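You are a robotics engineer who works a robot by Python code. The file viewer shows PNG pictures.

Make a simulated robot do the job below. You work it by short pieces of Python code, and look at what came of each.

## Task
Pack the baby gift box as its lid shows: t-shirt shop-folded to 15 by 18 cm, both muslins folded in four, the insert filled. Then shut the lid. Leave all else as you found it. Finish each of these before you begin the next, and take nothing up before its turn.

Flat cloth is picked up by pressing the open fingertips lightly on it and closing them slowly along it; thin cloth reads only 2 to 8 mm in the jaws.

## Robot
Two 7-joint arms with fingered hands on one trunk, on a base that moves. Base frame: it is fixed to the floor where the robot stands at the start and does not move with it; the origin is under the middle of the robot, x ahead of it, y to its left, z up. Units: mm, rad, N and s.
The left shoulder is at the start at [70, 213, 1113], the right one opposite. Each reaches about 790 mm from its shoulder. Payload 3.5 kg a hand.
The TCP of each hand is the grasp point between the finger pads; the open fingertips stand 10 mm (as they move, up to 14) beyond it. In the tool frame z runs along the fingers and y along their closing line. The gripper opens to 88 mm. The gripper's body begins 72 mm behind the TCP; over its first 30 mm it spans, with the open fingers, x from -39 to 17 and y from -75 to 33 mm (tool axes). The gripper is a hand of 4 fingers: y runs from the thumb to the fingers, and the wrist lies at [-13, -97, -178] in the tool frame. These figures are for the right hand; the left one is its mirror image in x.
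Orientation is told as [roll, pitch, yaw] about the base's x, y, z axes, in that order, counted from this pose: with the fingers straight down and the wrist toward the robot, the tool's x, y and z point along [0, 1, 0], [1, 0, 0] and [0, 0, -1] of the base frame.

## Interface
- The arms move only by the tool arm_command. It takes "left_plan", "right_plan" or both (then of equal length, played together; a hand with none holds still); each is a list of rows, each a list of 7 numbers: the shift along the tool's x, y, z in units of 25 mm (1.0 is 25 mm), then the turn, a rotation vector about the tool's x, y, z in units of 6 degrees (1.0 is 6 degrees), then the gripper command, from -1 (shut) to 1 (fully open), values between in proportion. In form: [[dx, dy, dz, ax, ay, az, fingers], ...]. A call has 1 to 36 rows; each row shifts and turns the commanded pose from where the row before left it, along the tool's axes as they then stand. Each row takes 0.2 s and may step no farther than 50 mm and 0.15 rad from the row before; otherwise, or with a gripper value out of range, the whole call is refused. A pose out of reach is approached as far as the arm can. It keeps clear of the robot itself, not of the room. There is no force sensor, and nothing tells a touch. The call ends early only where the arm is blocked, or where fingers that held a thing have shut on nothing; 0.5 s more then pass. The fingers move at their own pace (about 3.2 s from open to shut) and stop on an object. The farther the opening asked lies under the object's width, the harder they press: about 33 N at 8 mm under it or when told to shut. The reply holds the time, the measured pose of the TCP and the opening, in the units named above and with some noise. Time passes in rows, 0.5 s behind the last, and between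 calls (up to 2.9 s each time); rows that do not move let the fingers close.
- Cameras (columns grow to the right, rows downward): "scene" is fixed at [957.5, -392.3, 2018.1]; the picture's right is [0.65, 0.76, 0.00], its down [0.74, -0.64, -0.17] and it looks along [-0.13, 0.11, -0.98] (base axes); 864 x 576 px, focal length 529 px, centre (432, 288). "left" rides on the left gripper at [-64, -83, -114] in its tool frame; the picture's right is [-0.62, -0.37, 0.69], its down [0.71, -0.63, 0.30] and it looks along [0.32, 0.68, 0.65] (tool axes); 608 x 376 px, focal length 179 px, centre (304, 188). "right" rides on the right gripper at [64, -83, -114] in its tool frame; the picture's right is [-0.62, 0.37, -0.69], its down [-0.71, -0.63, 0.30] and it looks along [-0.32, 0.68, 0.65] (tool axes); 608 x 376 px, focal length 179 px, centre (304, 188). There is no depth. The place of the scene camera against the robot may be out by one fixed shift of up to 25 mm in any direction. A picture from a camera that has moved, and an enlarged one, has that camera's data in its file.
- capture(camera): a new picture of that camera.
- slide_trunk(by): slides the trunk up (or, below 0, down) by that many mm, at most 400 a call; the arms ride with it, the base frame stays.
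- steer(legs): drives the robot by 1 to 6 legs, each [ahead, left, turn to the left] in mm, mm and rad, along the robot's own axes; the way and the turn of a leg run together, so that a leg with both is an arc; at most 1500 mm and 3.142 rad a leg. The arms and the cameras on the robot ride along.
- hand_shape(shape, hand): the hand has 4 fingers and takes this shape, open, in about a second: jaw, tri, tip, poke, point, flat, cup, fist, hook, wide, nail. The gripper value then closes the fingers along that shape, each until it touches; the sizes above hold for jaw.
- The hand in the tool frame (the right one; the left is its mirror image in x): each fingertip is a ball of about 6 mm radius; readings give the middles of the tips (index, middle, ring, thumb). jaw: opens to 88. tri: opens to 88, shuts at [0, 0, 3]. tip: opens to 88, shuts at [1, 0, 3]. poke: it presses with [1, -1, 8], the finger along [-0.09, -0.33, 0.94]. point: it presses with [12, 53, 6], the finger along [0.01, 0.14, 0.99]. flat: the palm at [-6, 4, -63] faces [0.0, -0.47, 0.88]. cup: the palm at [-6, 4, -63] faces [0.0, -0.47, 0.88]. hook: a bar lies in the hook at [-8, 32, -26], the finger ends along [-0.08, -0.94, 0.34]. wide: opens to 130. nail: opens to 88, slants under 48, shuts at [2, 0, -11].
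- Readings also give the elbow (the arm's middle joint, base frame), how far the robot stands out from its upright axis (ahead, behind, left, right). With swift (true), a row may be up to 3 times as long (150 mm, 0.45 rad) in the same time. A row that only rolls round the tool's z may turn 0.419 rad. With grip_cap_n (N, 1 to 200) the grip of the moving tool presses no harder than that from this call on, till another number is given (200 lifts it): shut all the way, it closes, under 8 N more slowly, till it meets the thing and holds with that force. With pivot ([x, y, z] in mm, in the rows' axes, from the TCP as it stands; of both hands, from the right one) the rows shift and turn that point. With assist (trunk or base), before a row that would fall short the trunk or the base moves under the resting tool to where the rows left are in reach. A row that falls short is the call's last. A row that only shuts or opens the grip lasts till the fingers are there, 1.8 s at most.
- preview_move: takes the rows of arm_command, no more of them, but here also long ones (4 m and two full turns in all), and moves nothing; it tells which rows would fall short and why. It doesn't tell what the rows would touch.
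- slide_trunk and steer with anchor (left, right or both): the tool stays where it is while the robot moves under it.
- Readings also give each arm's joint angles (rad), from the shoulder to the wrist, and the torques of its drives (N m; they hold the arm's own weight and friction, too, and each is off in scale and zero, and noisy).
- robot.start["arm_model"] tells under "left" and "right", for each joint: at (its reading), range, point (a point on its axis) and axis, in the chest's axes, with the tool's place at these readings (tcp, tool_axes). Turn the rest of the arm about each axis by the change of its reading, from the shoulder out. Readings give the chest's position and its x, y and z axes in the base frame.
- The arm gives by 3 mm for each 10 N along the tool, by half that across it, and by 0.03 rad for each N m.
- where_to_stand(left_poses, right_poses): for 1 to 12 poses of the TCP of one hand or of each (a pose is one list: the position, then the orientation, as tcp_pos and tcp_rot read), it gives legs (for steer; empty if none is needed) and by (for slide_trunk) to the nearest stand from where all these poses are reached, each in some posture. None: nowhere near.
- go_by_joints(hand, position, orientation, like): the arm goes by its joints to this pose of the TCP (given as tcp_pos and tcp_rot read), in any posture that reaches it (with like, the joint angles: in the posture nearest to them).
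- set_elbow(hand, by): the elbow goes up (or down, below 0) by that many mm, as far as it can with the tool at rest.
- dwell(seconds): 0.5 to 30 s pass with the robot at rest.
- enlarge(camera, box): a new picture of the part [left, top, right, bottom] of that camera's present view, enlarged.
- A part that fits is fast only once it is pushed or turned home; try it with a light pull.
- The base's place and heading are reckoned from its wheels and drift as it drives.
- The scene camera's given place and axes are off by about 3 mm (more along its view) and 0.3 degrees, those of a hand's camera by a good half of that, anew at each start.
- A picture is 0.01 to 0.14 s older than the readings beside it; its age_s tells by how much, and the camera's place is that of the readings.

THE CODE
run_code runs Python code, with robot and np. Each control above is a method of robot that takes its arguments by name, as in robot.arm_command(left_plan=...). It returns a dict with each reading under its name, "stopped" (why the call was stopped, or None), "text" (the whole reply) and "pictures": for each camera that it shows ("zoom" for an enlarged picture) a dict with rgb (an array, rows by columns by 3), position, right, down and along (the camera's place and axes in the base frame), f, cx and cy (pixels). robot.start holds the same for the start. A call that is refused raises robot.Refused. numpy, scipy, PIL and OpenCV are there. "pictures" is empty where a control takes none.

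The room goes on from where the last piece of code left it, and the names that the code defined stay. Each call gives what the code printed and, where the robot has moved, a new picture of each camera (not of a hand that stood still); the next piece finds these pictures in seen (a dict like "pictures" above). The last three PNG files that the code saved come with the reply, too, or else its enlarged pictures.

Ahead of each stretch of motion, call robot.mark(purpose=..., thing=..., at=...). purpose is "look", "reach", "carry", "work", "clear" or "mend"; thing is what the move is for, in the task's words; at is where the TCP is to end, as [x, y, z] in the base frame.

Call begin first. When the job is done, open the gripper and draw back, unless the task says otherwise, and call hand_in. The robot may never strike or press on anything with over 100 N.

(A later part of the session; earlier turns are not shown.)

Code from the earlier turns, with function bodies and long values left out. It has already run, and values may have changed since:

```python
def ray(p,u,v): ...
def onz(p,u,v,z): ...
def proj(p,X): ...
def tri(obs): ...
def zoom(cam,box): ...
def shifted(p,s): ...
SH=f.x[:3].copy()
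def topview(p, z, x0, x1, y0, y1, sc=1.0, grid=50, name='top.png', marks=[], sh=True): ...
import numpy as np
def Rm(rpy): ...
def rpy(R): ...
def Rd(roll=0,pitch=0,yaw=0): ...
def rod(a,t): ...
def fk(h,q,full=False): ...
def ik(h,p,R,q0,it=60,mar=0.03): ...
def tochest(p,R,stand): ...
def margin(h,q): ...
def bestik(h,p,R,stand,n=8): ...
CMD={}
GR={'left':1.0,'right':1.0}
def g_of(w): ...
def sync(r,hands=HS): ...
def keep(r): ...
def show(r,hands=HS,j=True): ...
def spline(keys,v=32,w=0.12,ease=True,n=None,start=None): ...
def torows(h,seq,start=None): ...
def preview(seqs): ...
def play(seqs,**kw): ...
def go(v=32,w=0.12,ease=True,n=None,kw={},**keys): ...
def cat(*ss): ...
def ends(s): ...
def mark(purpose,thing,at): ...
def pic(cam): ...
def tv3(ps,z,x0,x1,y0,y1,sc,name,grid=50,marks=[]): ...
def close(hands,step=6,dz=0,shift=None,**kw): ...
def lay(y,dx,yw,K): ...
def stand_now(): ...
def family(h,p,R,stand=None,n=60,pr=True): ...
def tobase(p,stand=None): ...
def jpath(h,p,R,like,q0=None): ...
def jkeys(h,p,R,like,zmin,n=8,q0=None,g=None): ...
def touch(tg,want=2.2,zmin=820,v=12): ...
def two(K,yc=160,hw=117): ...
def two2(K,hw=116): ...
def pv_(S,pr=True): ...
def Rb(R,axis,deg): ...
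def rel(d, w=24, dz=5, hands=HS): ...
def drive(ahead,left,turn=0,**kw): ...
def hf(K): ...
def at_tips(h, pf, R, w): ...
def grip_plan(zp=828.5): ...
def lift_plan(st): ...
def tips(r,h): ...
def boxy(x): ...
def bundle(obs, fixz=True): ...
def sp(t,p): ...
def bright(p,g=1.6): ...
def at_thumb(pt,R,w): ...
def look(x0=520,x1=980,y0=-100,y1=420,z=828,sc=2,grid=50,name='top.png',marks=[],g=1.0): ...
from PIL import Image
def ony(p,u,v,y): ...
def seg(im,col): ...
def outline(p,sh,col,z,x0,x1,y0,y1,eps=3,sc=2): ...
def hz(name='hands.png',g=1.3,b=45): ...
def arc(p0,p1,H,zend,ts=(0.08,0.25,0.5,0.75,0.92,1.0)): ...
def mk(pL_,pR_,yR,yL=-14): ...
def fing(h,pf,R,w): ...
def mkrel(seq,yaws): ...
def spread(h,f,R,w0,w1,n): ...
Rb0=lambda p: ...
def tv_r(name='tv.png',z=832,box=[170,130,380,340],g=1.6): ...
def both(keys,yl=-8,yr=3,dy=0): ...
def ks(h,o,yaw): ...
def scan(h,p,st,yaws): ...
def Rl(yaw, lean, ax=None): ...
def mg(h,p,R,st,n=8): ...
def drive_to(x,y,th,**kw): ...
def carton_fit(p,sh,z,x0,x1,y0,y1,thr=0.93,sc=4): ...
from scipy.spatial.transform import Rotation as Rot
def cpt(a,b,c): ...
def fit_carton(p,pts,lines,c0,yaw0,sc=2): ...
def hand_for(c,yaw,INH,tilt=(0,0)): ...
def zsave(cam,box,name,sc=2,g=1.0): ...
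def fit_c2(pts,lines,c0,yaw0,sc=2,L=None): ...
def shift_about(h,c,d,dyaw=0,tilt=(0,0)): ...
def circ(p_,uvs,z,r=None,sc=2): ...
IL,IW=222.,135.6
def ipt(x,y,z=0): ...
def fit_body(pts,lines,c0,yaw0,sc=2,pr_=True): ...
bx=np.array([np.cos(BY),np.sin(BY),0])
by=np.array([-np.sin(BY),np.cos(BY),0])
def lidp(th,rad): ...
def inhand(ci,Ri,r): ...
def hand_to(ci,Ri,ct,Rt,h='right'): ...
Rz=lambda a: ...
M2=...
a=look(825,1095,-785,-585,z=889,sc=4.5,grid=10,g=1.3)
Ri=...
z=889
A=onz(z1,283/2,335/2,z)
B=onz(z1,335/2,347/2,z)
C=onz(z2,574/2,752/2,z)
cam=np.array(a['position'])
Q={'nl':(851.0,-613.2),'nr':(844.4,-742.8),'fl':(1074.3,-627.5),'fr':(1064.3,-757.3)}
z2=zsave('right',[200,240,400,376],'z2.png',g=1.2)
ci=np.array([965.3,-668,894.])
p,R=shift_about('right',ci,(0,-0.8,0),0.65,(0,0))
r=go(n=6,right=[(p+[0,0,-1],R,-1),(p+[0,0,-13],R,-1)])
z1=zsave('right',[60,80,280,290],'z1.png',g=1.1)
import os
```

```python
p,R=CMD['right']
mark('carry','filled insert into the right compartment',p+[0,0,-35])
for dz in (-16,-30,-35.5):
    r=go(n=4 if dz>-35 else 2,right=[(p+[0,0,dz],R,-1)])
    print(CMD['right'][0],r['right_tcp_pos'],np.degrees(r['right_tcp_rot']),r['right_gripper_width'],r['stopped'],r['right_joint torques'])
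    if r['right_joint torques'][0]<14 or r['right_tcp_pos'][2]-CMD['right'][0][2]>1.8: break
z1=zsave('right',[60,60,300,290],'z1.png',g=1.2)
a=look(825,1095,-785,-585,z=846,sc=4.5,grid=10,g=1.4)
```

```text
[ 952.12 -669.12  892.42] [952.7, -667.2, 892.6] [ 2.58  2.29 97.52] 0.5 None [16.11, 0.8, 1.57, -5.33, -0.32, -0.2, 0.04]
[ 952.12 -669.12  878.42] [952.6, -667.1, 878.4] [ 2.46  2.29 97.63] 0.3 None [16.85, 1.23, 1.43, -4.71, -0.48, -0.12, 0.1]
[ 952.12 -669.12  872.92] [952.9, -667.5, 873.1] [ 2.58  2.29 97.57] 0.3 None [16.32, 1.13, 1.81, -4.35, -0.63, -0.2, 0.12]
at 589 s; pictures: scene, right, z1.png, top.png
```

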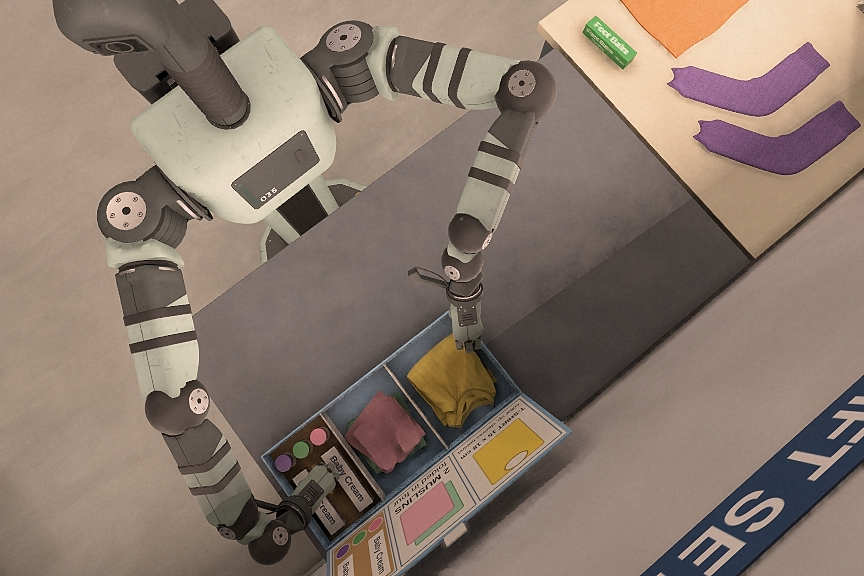

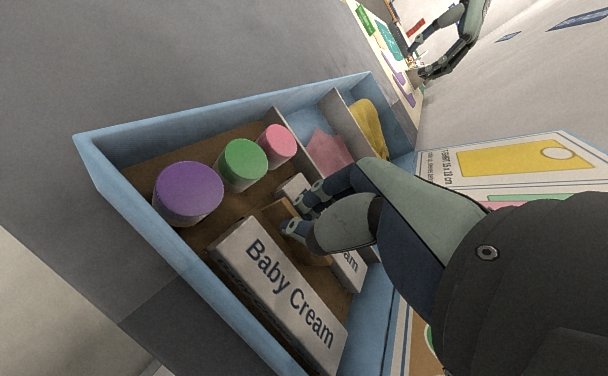

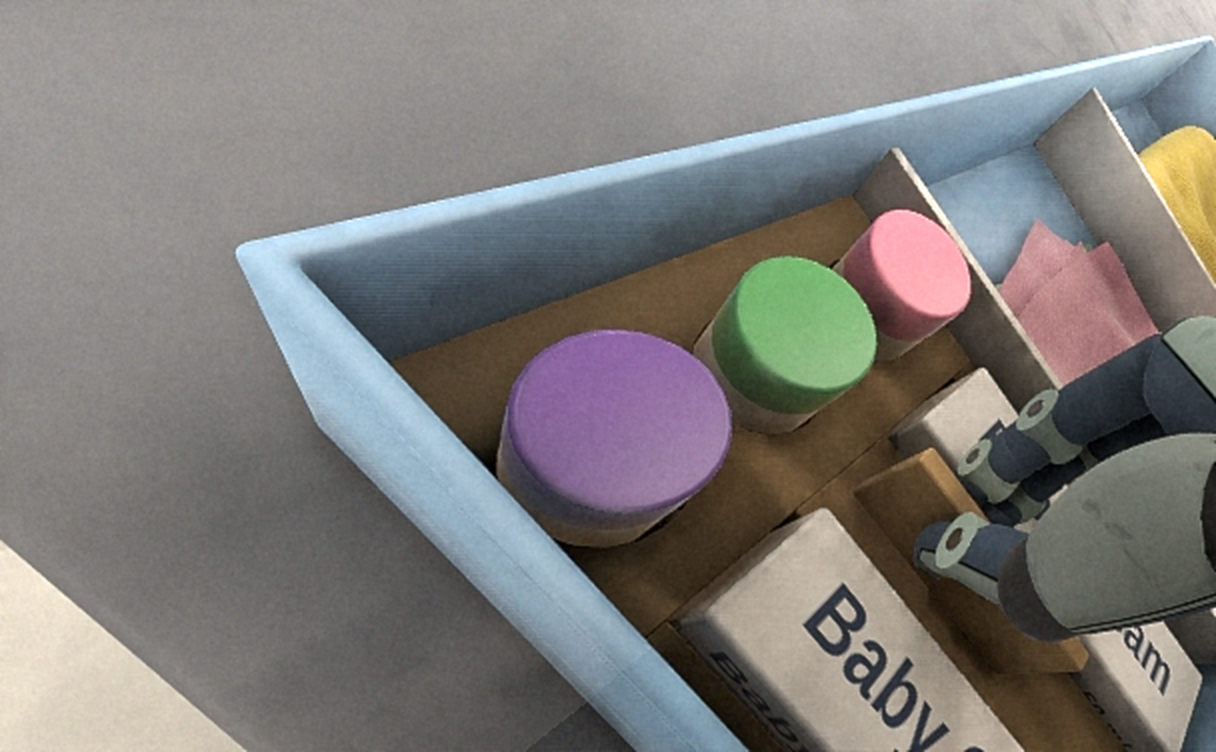

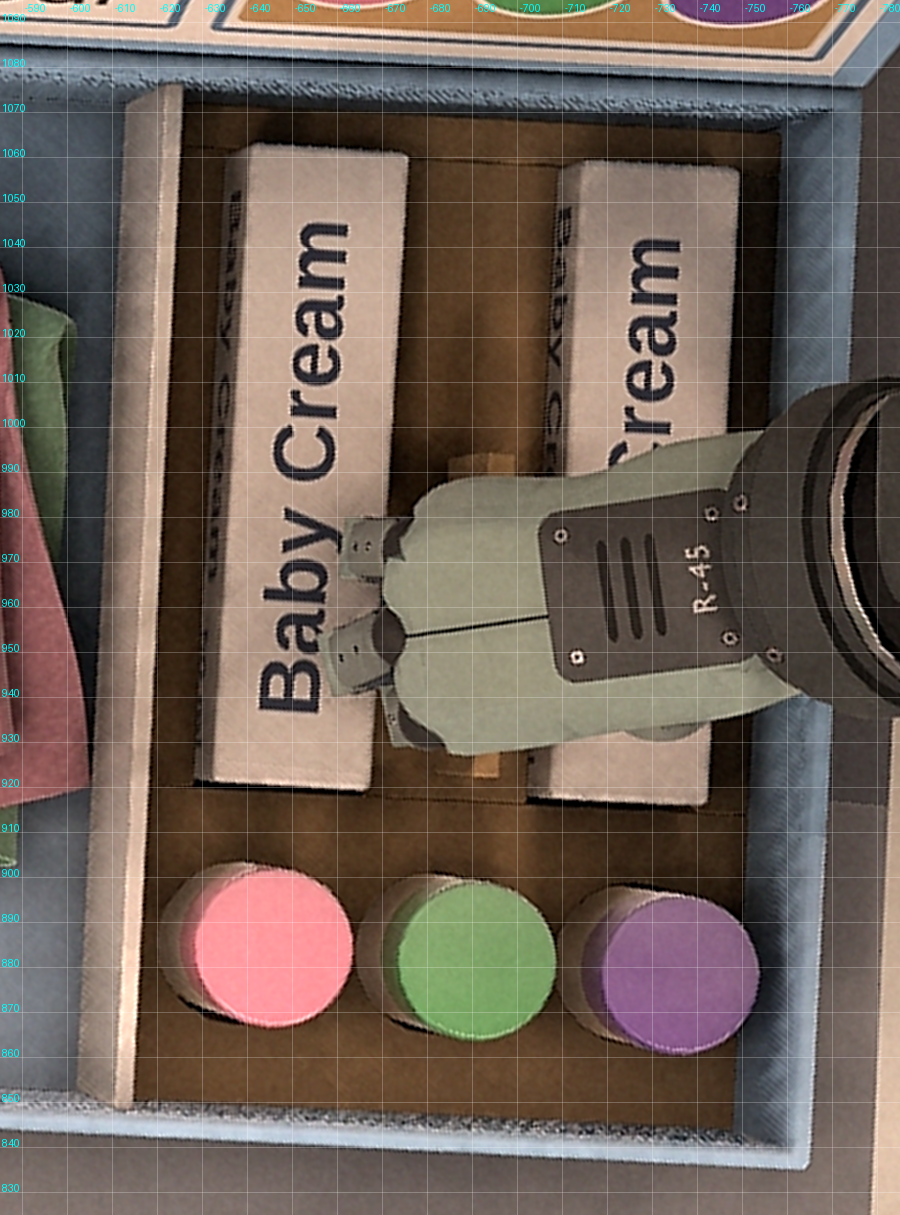

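```python
ps=shifted(zoom('scene',[400,380,600,576]),SH);Image.fromarray(ps['rgb']).resize((1728,1152),Image.LANCZOS).save('s.png')
pl=zoom('left',[90,0,400,220]);Image.fromarray(pl['rgb']).resize((1216,752),Image.LANCZOS).save('l.png')
pr=zoom('right',[360,90,608,260]);Image.fromarray(pr['rgb']).resize((1216,752),Image.LANCZOS).save('r.png')
def camsim(h,p,R):
    s=1 if h=='right' else -1
    return dict(position=p+R@np.array([64*s,-83,-114.]),right=R@np.array([-0.62,0.37*s,-0.69*s]),down=R@np.array([-0.71*s,-0.63,0.30]),along=R@np.array([-0.32*s,0.68,0.65]),f=179,cx=304,cy=188)
st=stand_now();print(st)
for p_,R_ in [((880,-130,960),Rd(0,0,-70)),((860,-120,975),Rd(0,-20,-65)),((860,-120,975),Rd(0,-25,-50)),((840,-120,975),Rd(0,-30,-60))]:
    c_=camsim('left',np.array(p_,float),R_);print(p_,mg('left',np.array(p_,float),R_,st),proj(c_,[[1165,-485,1125],[1000,-485,1120],[845,-485,890]]).round().tolist())
```

```text
(400.5, -336.7, -0.002, 1209.8)
(880, -130, 960) 0.73 [[138.0, 99.0], [163.0, 31.0], [320.0, 59.0]]
(860, -120, 975) 0.59 [[225.0, 125.0], [249.0, 80.0], [366.0, 97.0]]
(860, -120, 975) 0.43 [[260.0, 98.0], [285.0, 50.0], [418.0, 71.0]]
(840, -120, 975) 0.49 [[256.0, 134.0], [278.0, 94.0], [390.0, 110.0]]
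at 589 s; pictures: s.png, l.png, r.png
```

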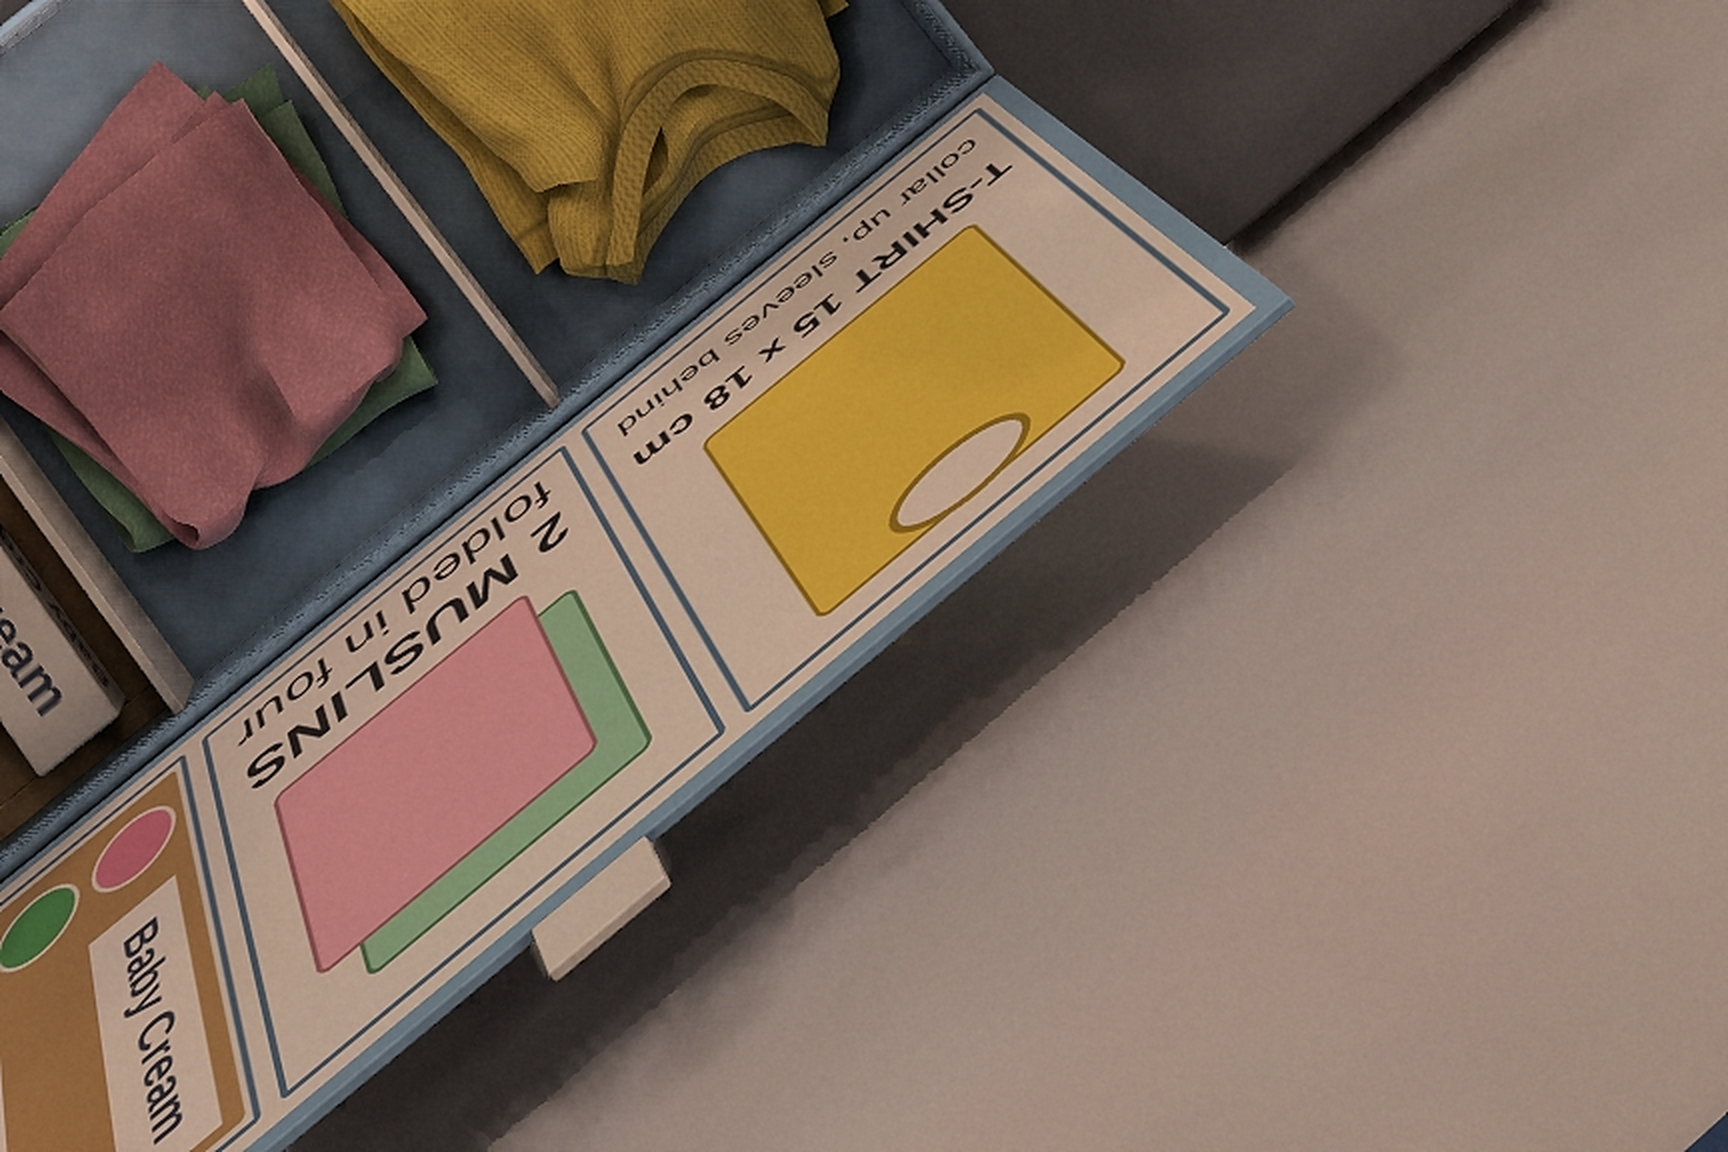

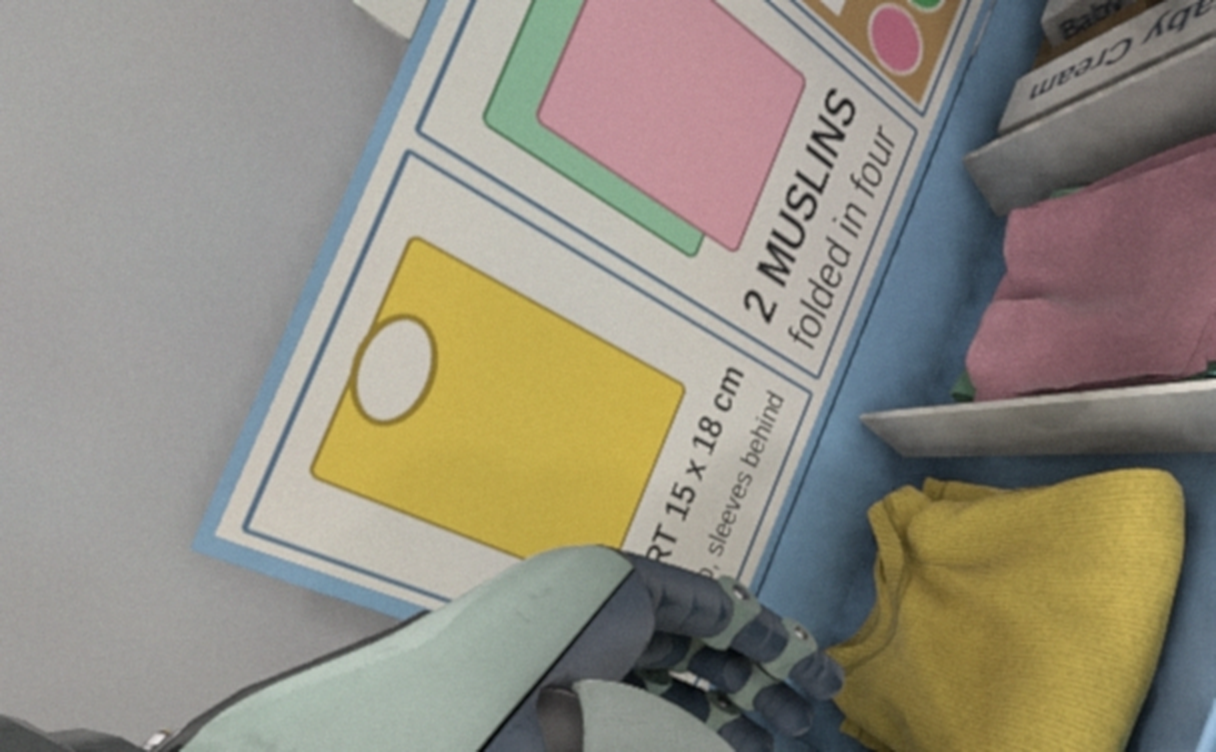

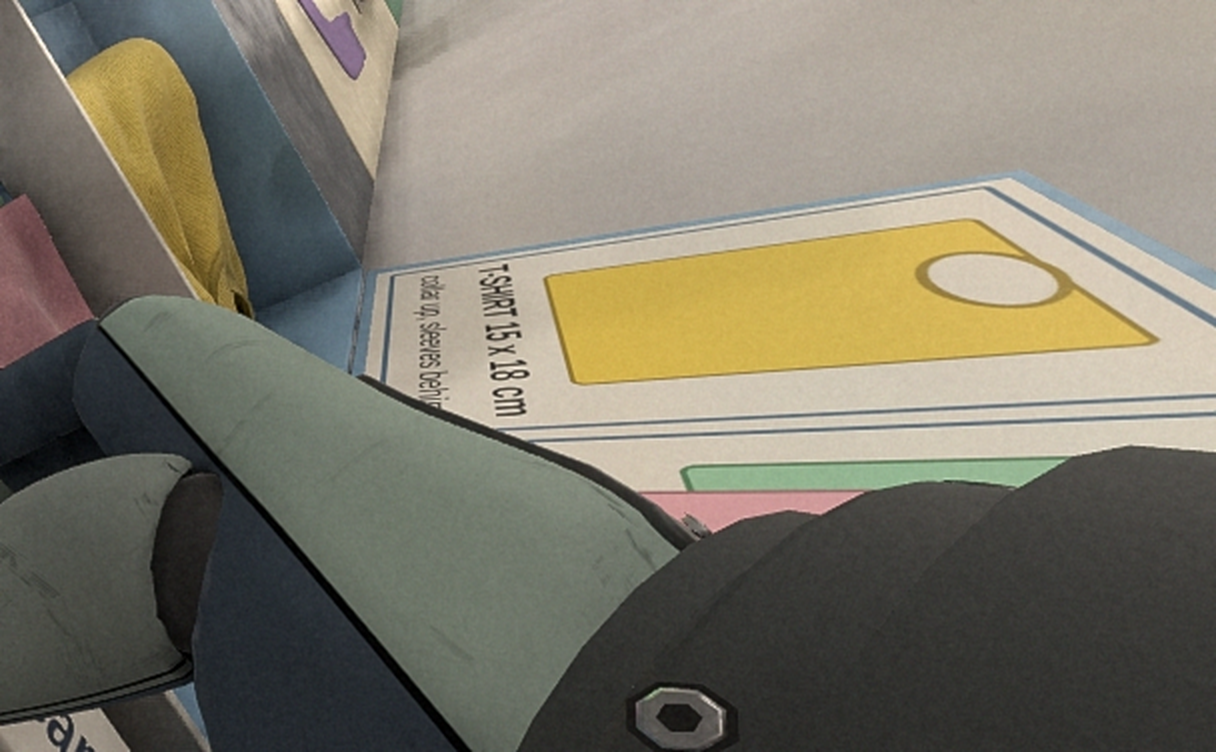

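```python
HL=onz(ps,995/2,77/2,889.5);print('hinge left',HL)
o,d=ray(ps,1290/2,297/2)
for z in (1100,1105,1110,1115):
    T=onz(ps,1290/2,297/2,z);v=T-HL;print(z,T.round(1),np.linalg.norm(v).round(1),(v@by).round(1),np.degrees(np.arctan2(v[2],-(v@bx))).round(1))
def onplane(p_,u,v,P0,n):
    o,d=ray(p_,u,v);return o+d*((P0-o)@n)/(d@n)
th=np.radians(110);u_=-np.cos(th)*bx+np.sin(th)*np.array([0,0,1.]);n_=np.cross(u_,by)
for k,uv in dict(bl=(648,837),tl=(667,876),tr=(547,971),br=(531,933),edge=(700,792),tlo=(672,885)).items():
    X=onplane(ps,uv[0]/2,uv[1]/2,HL,n_);print(k,X.round(1),((X-HL)@u_).round(1),((X-HL)@by).round(1))
# left cam: lid's top-left corner, compare
for c_,uv in ((pl,(192,548)),(pr,(1020,170))):
    X=onplane(c_,uv[0]/2,uv[1]/2,HL+[5,17,0],n_);print(X.round(1),((X-HL-[5,17,0])@u_).round(1),((X-HL-[5,17,0])@by).round(1))
```

```text
hinge left [1097.39 -257.24  889.5 ]
1100 [1171.8 -258.7 1100. ] 223.3 2.0 109.5
1105 [1170.6 -259.4 1105. ] 227.6 1.3 108.8
1110 [1169.4 -260.1 1110. ] 232.0 0.5 108.1
1115 [1168.2 -260.8 1115. ] 236.4 -0.2 107.5
bl [1161.5 -495.  1096.3] 220.1 -234.4
tl [1168.3 -495.5 1114.9] 239.9 -234.6
tr [1165.6 -536.6 1112.9] 237.7 -275.9
br [1159.3 -536.4 1095.5] 219.2 -275.9
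edge [1162.3 -476.1 1095.9] 219.6 -215.6
tlo [1169.9 -495.4 1119.3] 244.5 -234.5
[1184.4 -232.8 1113.6] 238.5 11.3
[1186.1 -206.1 1114.8] 239.8 38.0
at 589 s; pictures: none, as the robot has not moved
```

```python
pz=shifted(zoom('scene',[285,535,345,576]),SH);Image.fromarray(bright(pz,1.2)['rgb']).resize((1728,1152),Image.LANCZOS).save('s.png')
pf=shifted(pic('scene'),SH)
for uv in [(752,262),(650,345),(560,419)]: print('table edge',onz(pf,*uv,821.5).round(0))
pr_=pic('right');Image.fromarray(pr_['rgb']).resize((1216,752),Image.LANCZOS).save('r.png')
```

```text
table edge [1235.  355.  822.]
table edge [1216.   40.  822.]
table edge [1202. -225.  822.]
at 589 s; pictures: s.png, r.png
```

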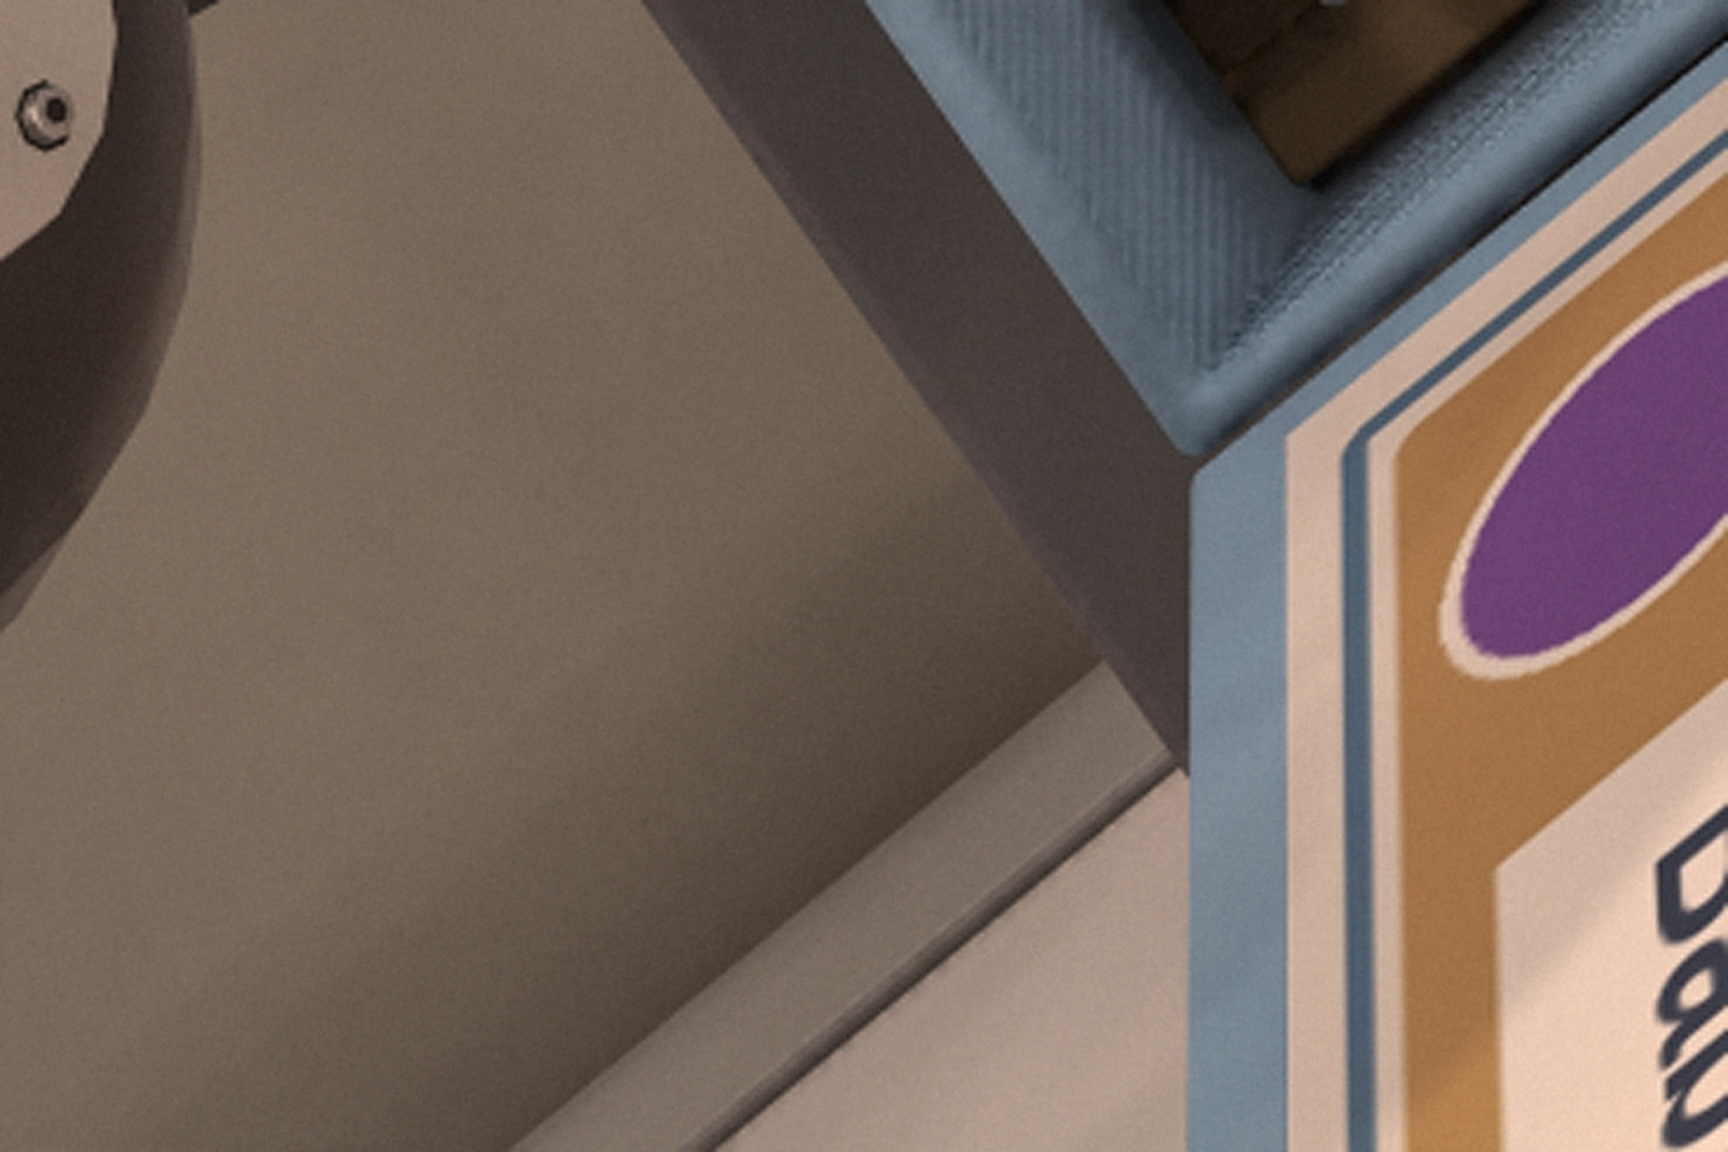

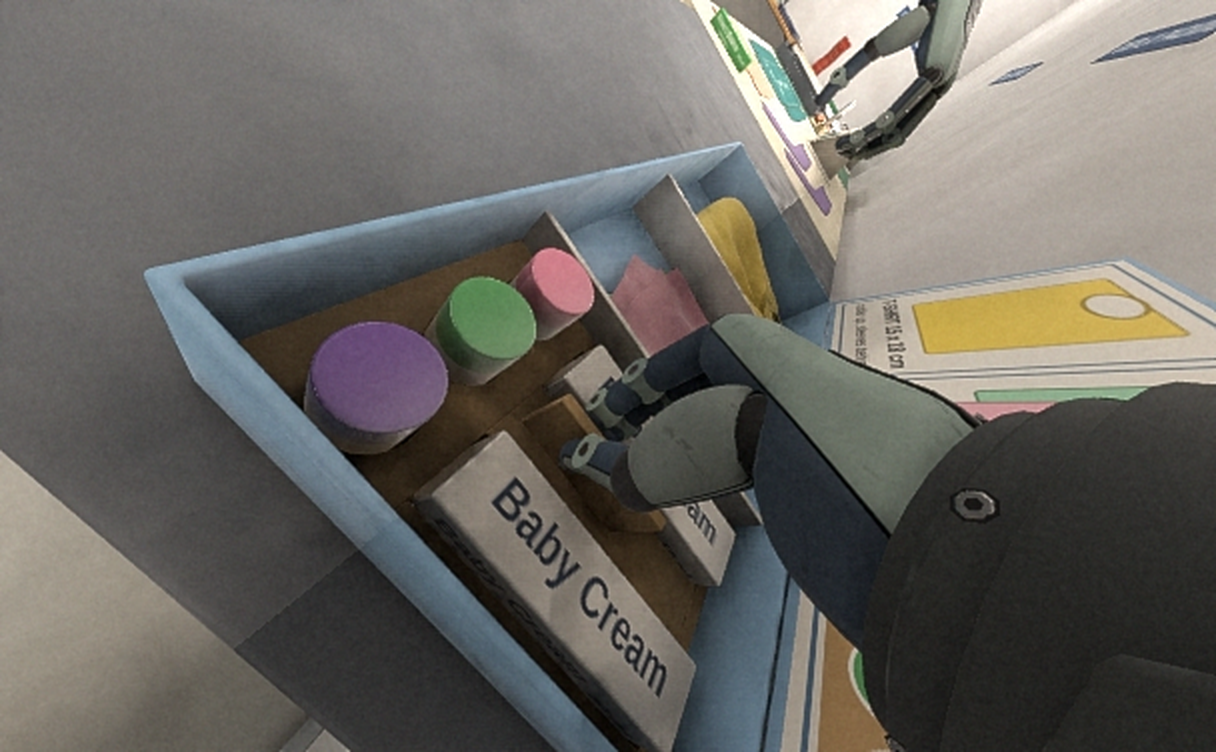

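```python
A=onz(pz,1103/2,661/2,0);B=onz(pz,510/2,1150/2,0);print('skirting foot',A.round(0),B.round(0))
for z in (60,80,100): print(z,'front top',onz(pz,1165/2,752/2,z).round(0),'wall',onz(pz,1176/2,768/2,z).round(0))
# line of the table's shadow / wall direction from the sign's edges
ps2=shifted(pic('scene'),SH)
for z in (1400,1500,1600): print(z,[onz(ps2,*uv,z).round(0).tolist() for uv in [(641,576),(864,375)]])
```

```text
skirting foot [ 1173. -1083.     0.] [ 1168. -1175.     0.]
60 front top [ 1179. -1063.    60.] wall [ 1181. -1063.    60.]
80 front top [ 1177. -1056.    80.] wall [ 1179. -1056.    80.]
100 front top [ 1175. -1049.   100.] wall [ 1177. -1049.   100.]
1400 [[1261.0, -349.0, 1400.0], [1276.0, -2.0, 1400.0]]
1500 [[1211.0, -354.0, 1500.0], [1224.0, -63.0, 1500.0]]
1600 [[1162.0, -360.0, 1600.0], [1173.0, -125.0, 1600.0]]
at 589 s; pictures: none, as the robot has not moved
```

```python
BY=np.radians(-2.4);bx=np.array([np.cos(BY),np.sin(BY),0]);by=np.array([-np.sin(BY),np.cos(BY),0]);ez=np.array([0,0,1.])
Hh=np.array([1092.5,-495,889.5])
def lidpt(th,rad,n,lat=0):
    t=np.radians(th);return Hh+rad*(-np.cos(t)*bx+np.sin(t)*ez)+n*(-np.sin(t)*bx-np.cos(t)*ez)+lat*by
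def Rlid(al): return Rz(-2.4)@Rd(0,-al,0)
def key_f(th,rad,n,al,w):  # by the middle finger's tip
    R_=Rlid(al);return (lidpt(th,rad,n,7)-R_@np.array([0,w/2+6,3.]),R_,g_of(w))
def key_t(th,rad,n,al,w):  # by the thumb's tip
    R_=Rlid(al);return (lidpt(th,rad,n,7)-R_@np.array([0,-w/2-6,2.]),R_,g_of(w))
def inlid(X,th):
    t=np.radians(th);v=X-Hh;return np.round([v@(-np.cos(t)*bx+np.sin(t)*ez),v@(-np.sin(t)*bx-np.cos(t)*ez)],1)
KC=[(100,key_f(100,242,-11,28,30)),(88,key_f(88,242,-11,28,26)),(74,key_t(74,236,7,28,20)),(58,key_t(58,240,7,29,20)),(42,key_t(42,242,8,31,24)),(27,key_t(27,243,9,33,32)),(14,key_t(14,243,11,35,42)),(5,key_t(5,243,12,36,50))]
for th,(p_,R_,g_) in KC:
    w=(g_+1)*44;print(th,p_.round(0),'thumb',inlid(p_+R_@[0,-w/2-6,2],th),'finger',inlid(p_+R_@[0,w/2+6,3],th))
p,R=CMD['right']
mark('clear','filled insert',p+[0,0,60])
r=go(n=2,right=[(p+[0,0,-2],R,-1)]);print(r['right_joint torques'],r['right_tcp_pos'])
p,R=CMD['right']
r=go(n=3,right=[(p,R,g_of(20))]);print(r['right_gripper_width'],r['right_joint torques'])
kpre=key_f(108,272,12,28,34)
KA=[(p+[0,0,32],R,g_of(22)),(p+[8,15,85],Rd(0,0,88),g_of(26)),([1020,-575,1070],Rd(0,-10,42),g_of(32)),kpre]
KB=[key_f(108,268,-14,28,34),key_f(108,242,-14,28,34)]
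print(kpre[0]);pv_(spline(dict(right=KA+KB+[k for _,k in KC]),v=30))
```

```text
100 [1126. -489. 1119.] thumb [216.9  22.7] finger [242. -11.]
88 [1077. -487. 1125.] thumb [226.2  23.6] finger [242. -11.]
74 [1034. -486. 1124.] thumb [236.   7.] finger [241.7 -24.5]
58 [ 973. -483. 1099.] thumb [240.   7.] finger [237.3 -24.9]
42 [ 922. -481. 1056.] thumb [242.   8.] finger [230.5 -26.1]
27 [ 890. -479. 1005.] thumb [243.   9.] finger [220.1 -28.6]
14 [ 876. -479.  955.] thumb [243.  11.] finger [206.8 -29.1]
5 [ 874. -479.  919.] thumb [243.  12.] finger [195.6 -27.9]
[13.79, 1.13, 1.2, -4.41, -0.15, 0.02, 0.04] [953.0, -667.5, 872.7]
20.3 [14.74, -0.4, 2.21, -3.53, -0.61, -0.15, 0.03]
[1143.67 -490.14 1143.75]
34 rows: right hand would fall short: row 31, 32, 33, 34 (row 31: the arm would meet the robot's body; short by 17.0 mm and 0.017 rad; another posture of the arm reaches the last pose; with assist the robot looks for a place from which the rows are in reach)
at 592 s; pictures: scene, right
```

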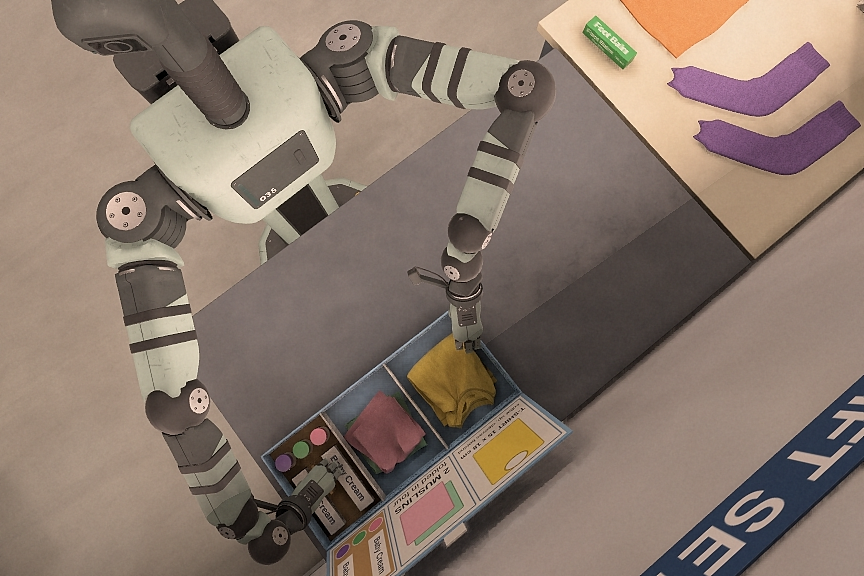

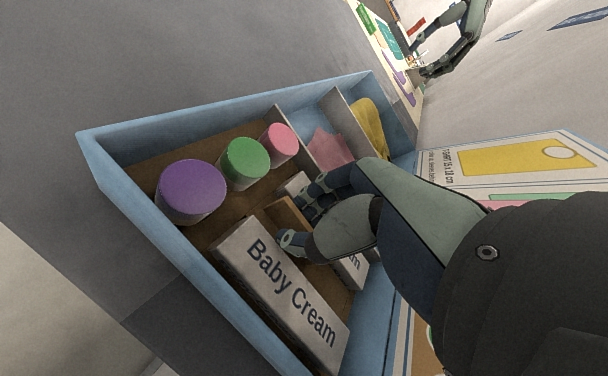

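```python
def Rlid(al,ps=0): return Rz(-2.4+ps)@Rd(0,-al,0)
def key_f(th,rad,n,al,w,ps=0):
    R_=Rlid(al,ps);return (lidpt(th,rad,n,7)-R_@np.array([0,w/2+6,3.]),R_,g_of(w))
def key_t(th,rad,n,al,w,ps=0,lat=3):
    R_=Rlid(al,ps);return (lidpt(th,rad,n,lat)-R_@np.array([0,-w/2-6,2.]),R_,g_of(w))
def KCf(ae,pe):
    A=lambda f:28+(ae-28)*f
    return [(100,key_f(100,242,-11,28,30)),(88,key_f(88,242,-11,28,26)),(74,key_t(74,236,7,28,20,0.1*pe)),(58,key_t(58,240,7,A(.1),20,.3*pe)),(42,key_t(42,242,8,A(.4),24,.55*pe)),(27,key_t(27,243,9,A(.6),32,.8*pe)),(14,key_t(14,243,11,A(.9),42,.95*pe)),(5,key_t(5,243,12,ae,50,pe)),(-1,key_t(-1,243,12,ae,56,pe)),(-1,key_t(-1,275,12,ae,56,pe))]
for ae,pe in [(36,15),(36,30),(30,0),(30,15),(30,30),(24,15),(30,-15)]:
    print(ae,pe,end=' ');pv_(spline(dict(right=KA+KB+[k for _,k in KCf(ae,pe)]),v=30))
```

```text
36 15 36 rows: every row is in reach
36 30 36 rows: every row is in reach
30 0 36 rows: right hand would fall short: row 33, 34, 35, 36 (row 33: the arm would meet the robot's body; short by 30.0 mm and 0.0 rad; another posture of the arm reaches the last pose; with assist the robot looks for a place from which the rows are in reach)
30 15 36 rows: every row is in reach
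30 30 36 rows: every row is in reach
24 15 36 rows: every row is in reach
30 -15 36 rows: right hand would fall short: row 32, 33, 34, 35, 36 (row 32: the arm would meet the robot's body; short by 19.0 mm and 0.017 rad; another posture of the arm reaches the last pose; with assist the robot looks for a place from which the rows are in reach)
at 592 s; pictures: scene
```

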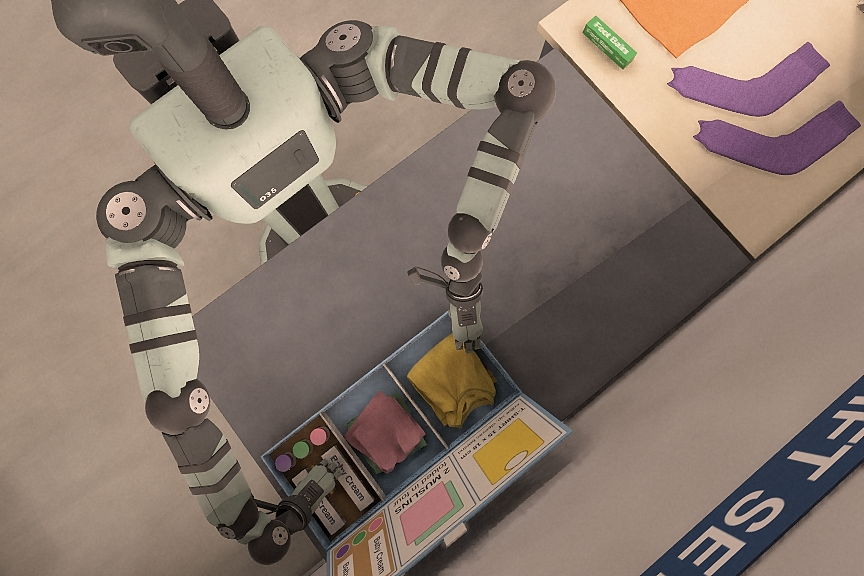

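```python
pL,RL=CMD['left'];gl=GR['left']
pF=np.array([850,-115,985.]);RF=Rd(0,-20,-62)
def Rint(R0,R1,f): return Rot.from_rotvec(f*Rot.from_matrix(R1@R0.T).as_rotvec()).as_matrix()@R0
KL=[(pL+(pF-pL)*f,Rint(RL,RF,f),gl) for f in (0.1,0.3,0.65,1.0)]
mark('reach','tab of the lid',kpre[0])
S=spline(dict(right=KA,left=KL),v=30)
if pv_(S): r=play(S)
print(r['right_tcp_pos'],r['right_gripper_width'],r['stopped'],tips(r,'right'))
z1=zsave('right',[190,130,400,300],'z1.png',g=1.0)
z3=zsave('left',[170,50,320,170],'z3.png',g=1.1)
a=look(820,1120,-790,-220,z=850,sc=2.2,grid=0,g=1.3)
```

```text
19 rows: every row is in reach
[1144.5, -488.1, 1143.9] 34.3 None [[1166.7 -484.  1152.3]
 [1166.2 -498.2 1150.8]
 [1164.1 -511.6 1154.1]
 [1124.2 -486.7 1131.2]]
at 597 s; pictures: scene, right, left, z1.png, z3.png, top.png
```

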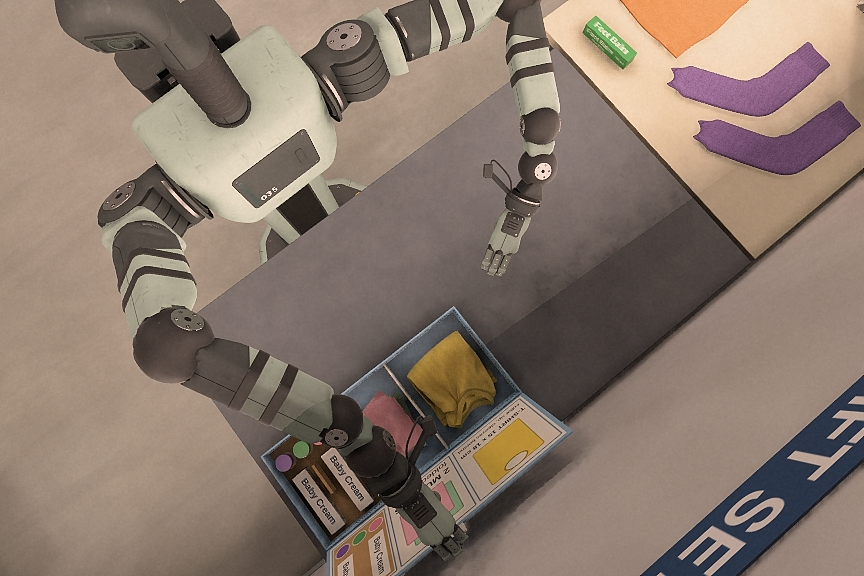

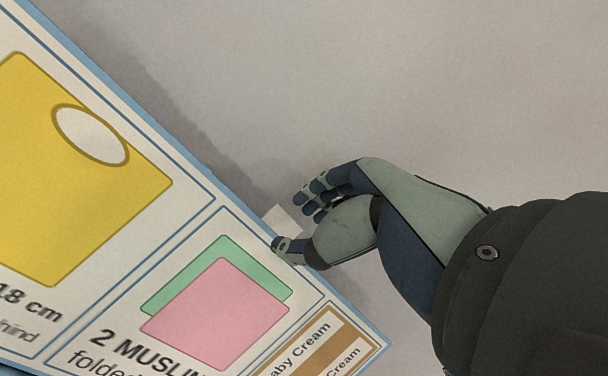

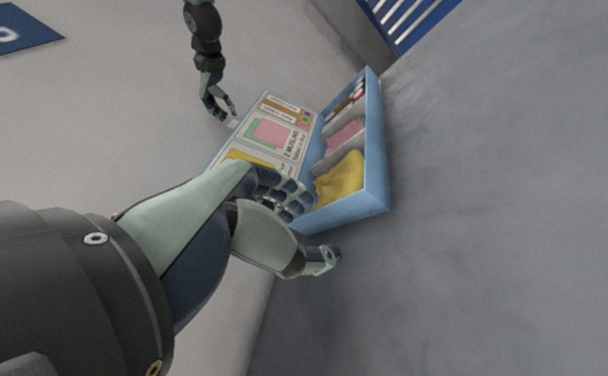

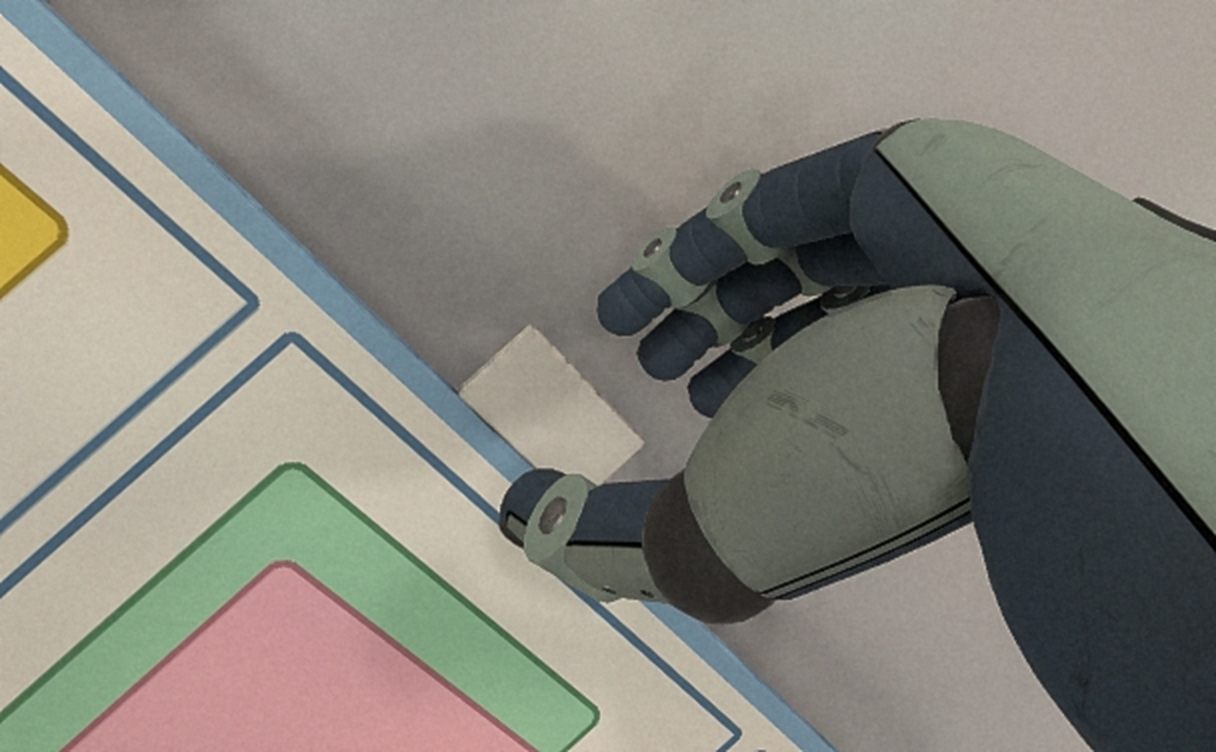

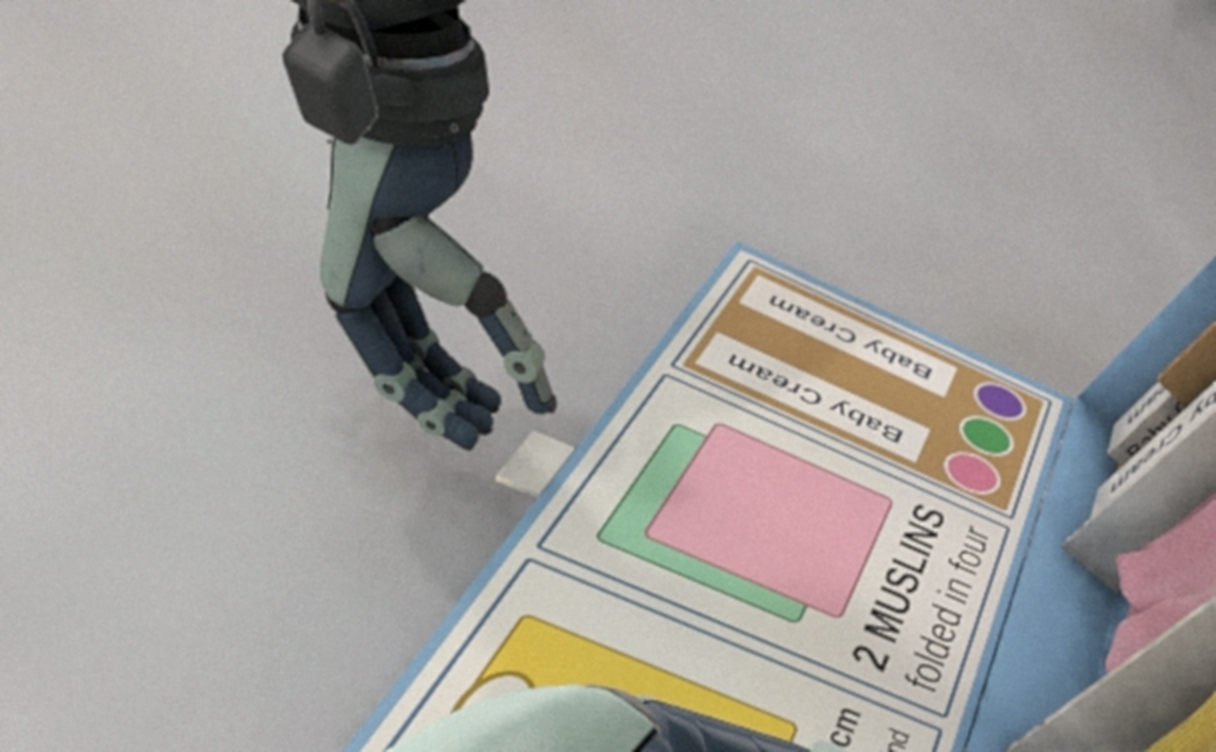

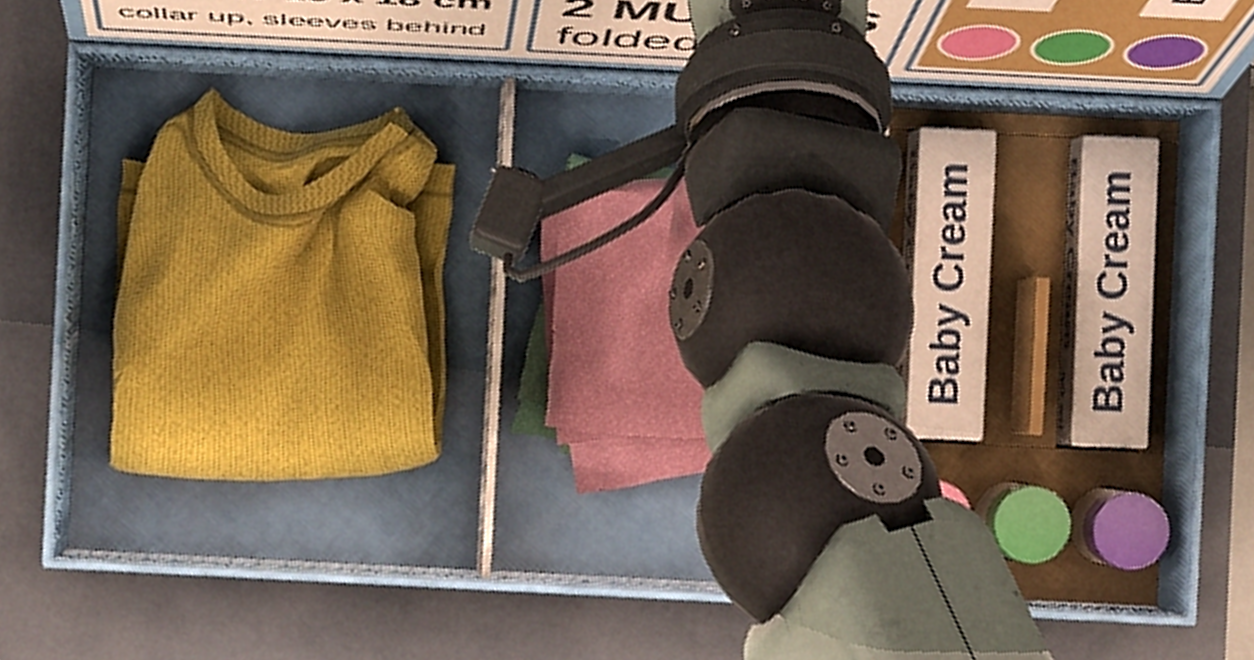

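```python
n108=-np.sin(np.radians(108))*bx-np.cos(np.radians(108))*ez
for k,uv in dict(tl=(529,325),tr=(644,442),bl=(459,391),edge=(200,153)).items():
    X=onplane(z1,uv[0]/2,uv[1]/2,Hh,n108);print(k,X.round(1),inlid(X,108),((X-Hh)@by).round(1))
def tri2(a,ua,b,ub):
    o1,d1=ray(a,ua[0]/2,ua[1]/2);o2,d2=ray(b,ub[0]/2,ub[1]/2);t=np.linalg.lstsq(np.c_[d1,-d2],o2-o1,rcond=None)[0];A=o1+d1*t[0];B=o2+d2*t[1];return A,np.linalg.norm(A-B)
for nm,ua,ub in [('tl',(529,325),(498,477)),('tr',(644,442),(532,432)),('index',(623,306),(464,436)),('thumb',(530,508),(541,401))]:
    X,e=tri2(z1,ua,z3,ub);print(nm,X.round(1),inlid(X,108),round(e,1))
print([inlid(t,108) for t in tips(r,'right')])
```

```text
tl [1171.6 -476.4 1130.3] [253.2  -0. ] 21.9
tr [1170.  -517.4 1130.7] [253.6  -0. ] -19.1
bl [1165.  -476.9 1110. ] [231.9   0. ] 21.1
edge [1167.5 -406.2 1108.6] [230.4   0. ] 91.9
tl [1176.1 -478.1 1128. ] [252.5  -5.1] 8.8
tr [1172.4 -519.  1129.5] [253.2  -2.7] 11.3
index [1173.2 -486.4 1149.1] [271.7   3.8] 10.0
thumb [1125.1 -486.7 1128.4] [237.2  43.2] 9.4
[array([272.7,  11.1]), array([271.3,  10.6]), array([274. ,  13.1]), array([239.6,  44.9])]
at 597 s; pictures: none, as the robot has not moved
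```

```python
KB=[key_f(108,268,-13,28,34),key_f(108,255,-15,28,32),key_f(108,242,-14.5,28,30)]
mark('reach','tab of the lid',KB[-1][0])
S=spline(dict(right=KB),v=12)
if pv_(S): r=play(S)
print(r['right_tcp_pos'],r['stopped'],[inlid(t,108) for t in tips(r,'right')],r['right_joint torques'])
z3=zsave('left',[170,50,320,170],'z3.png',g=1.1)
z1=zsave('right',[190,130,400,300],'z1.png',g=1.0)
```

```text
6 rows: every row is in reach
[1161.8, -489.5, 1108.1] None [array([241.4, -13.8]), array([241.4, -16.2]), array([244.2, -12.9]), array([212.6,  16.2])] [15.83, 0.49, 2.68, -5.13, -0.37, 0.49, 0.04]
at 598 s; pictures: scene, right, z3.png, z1.png
```

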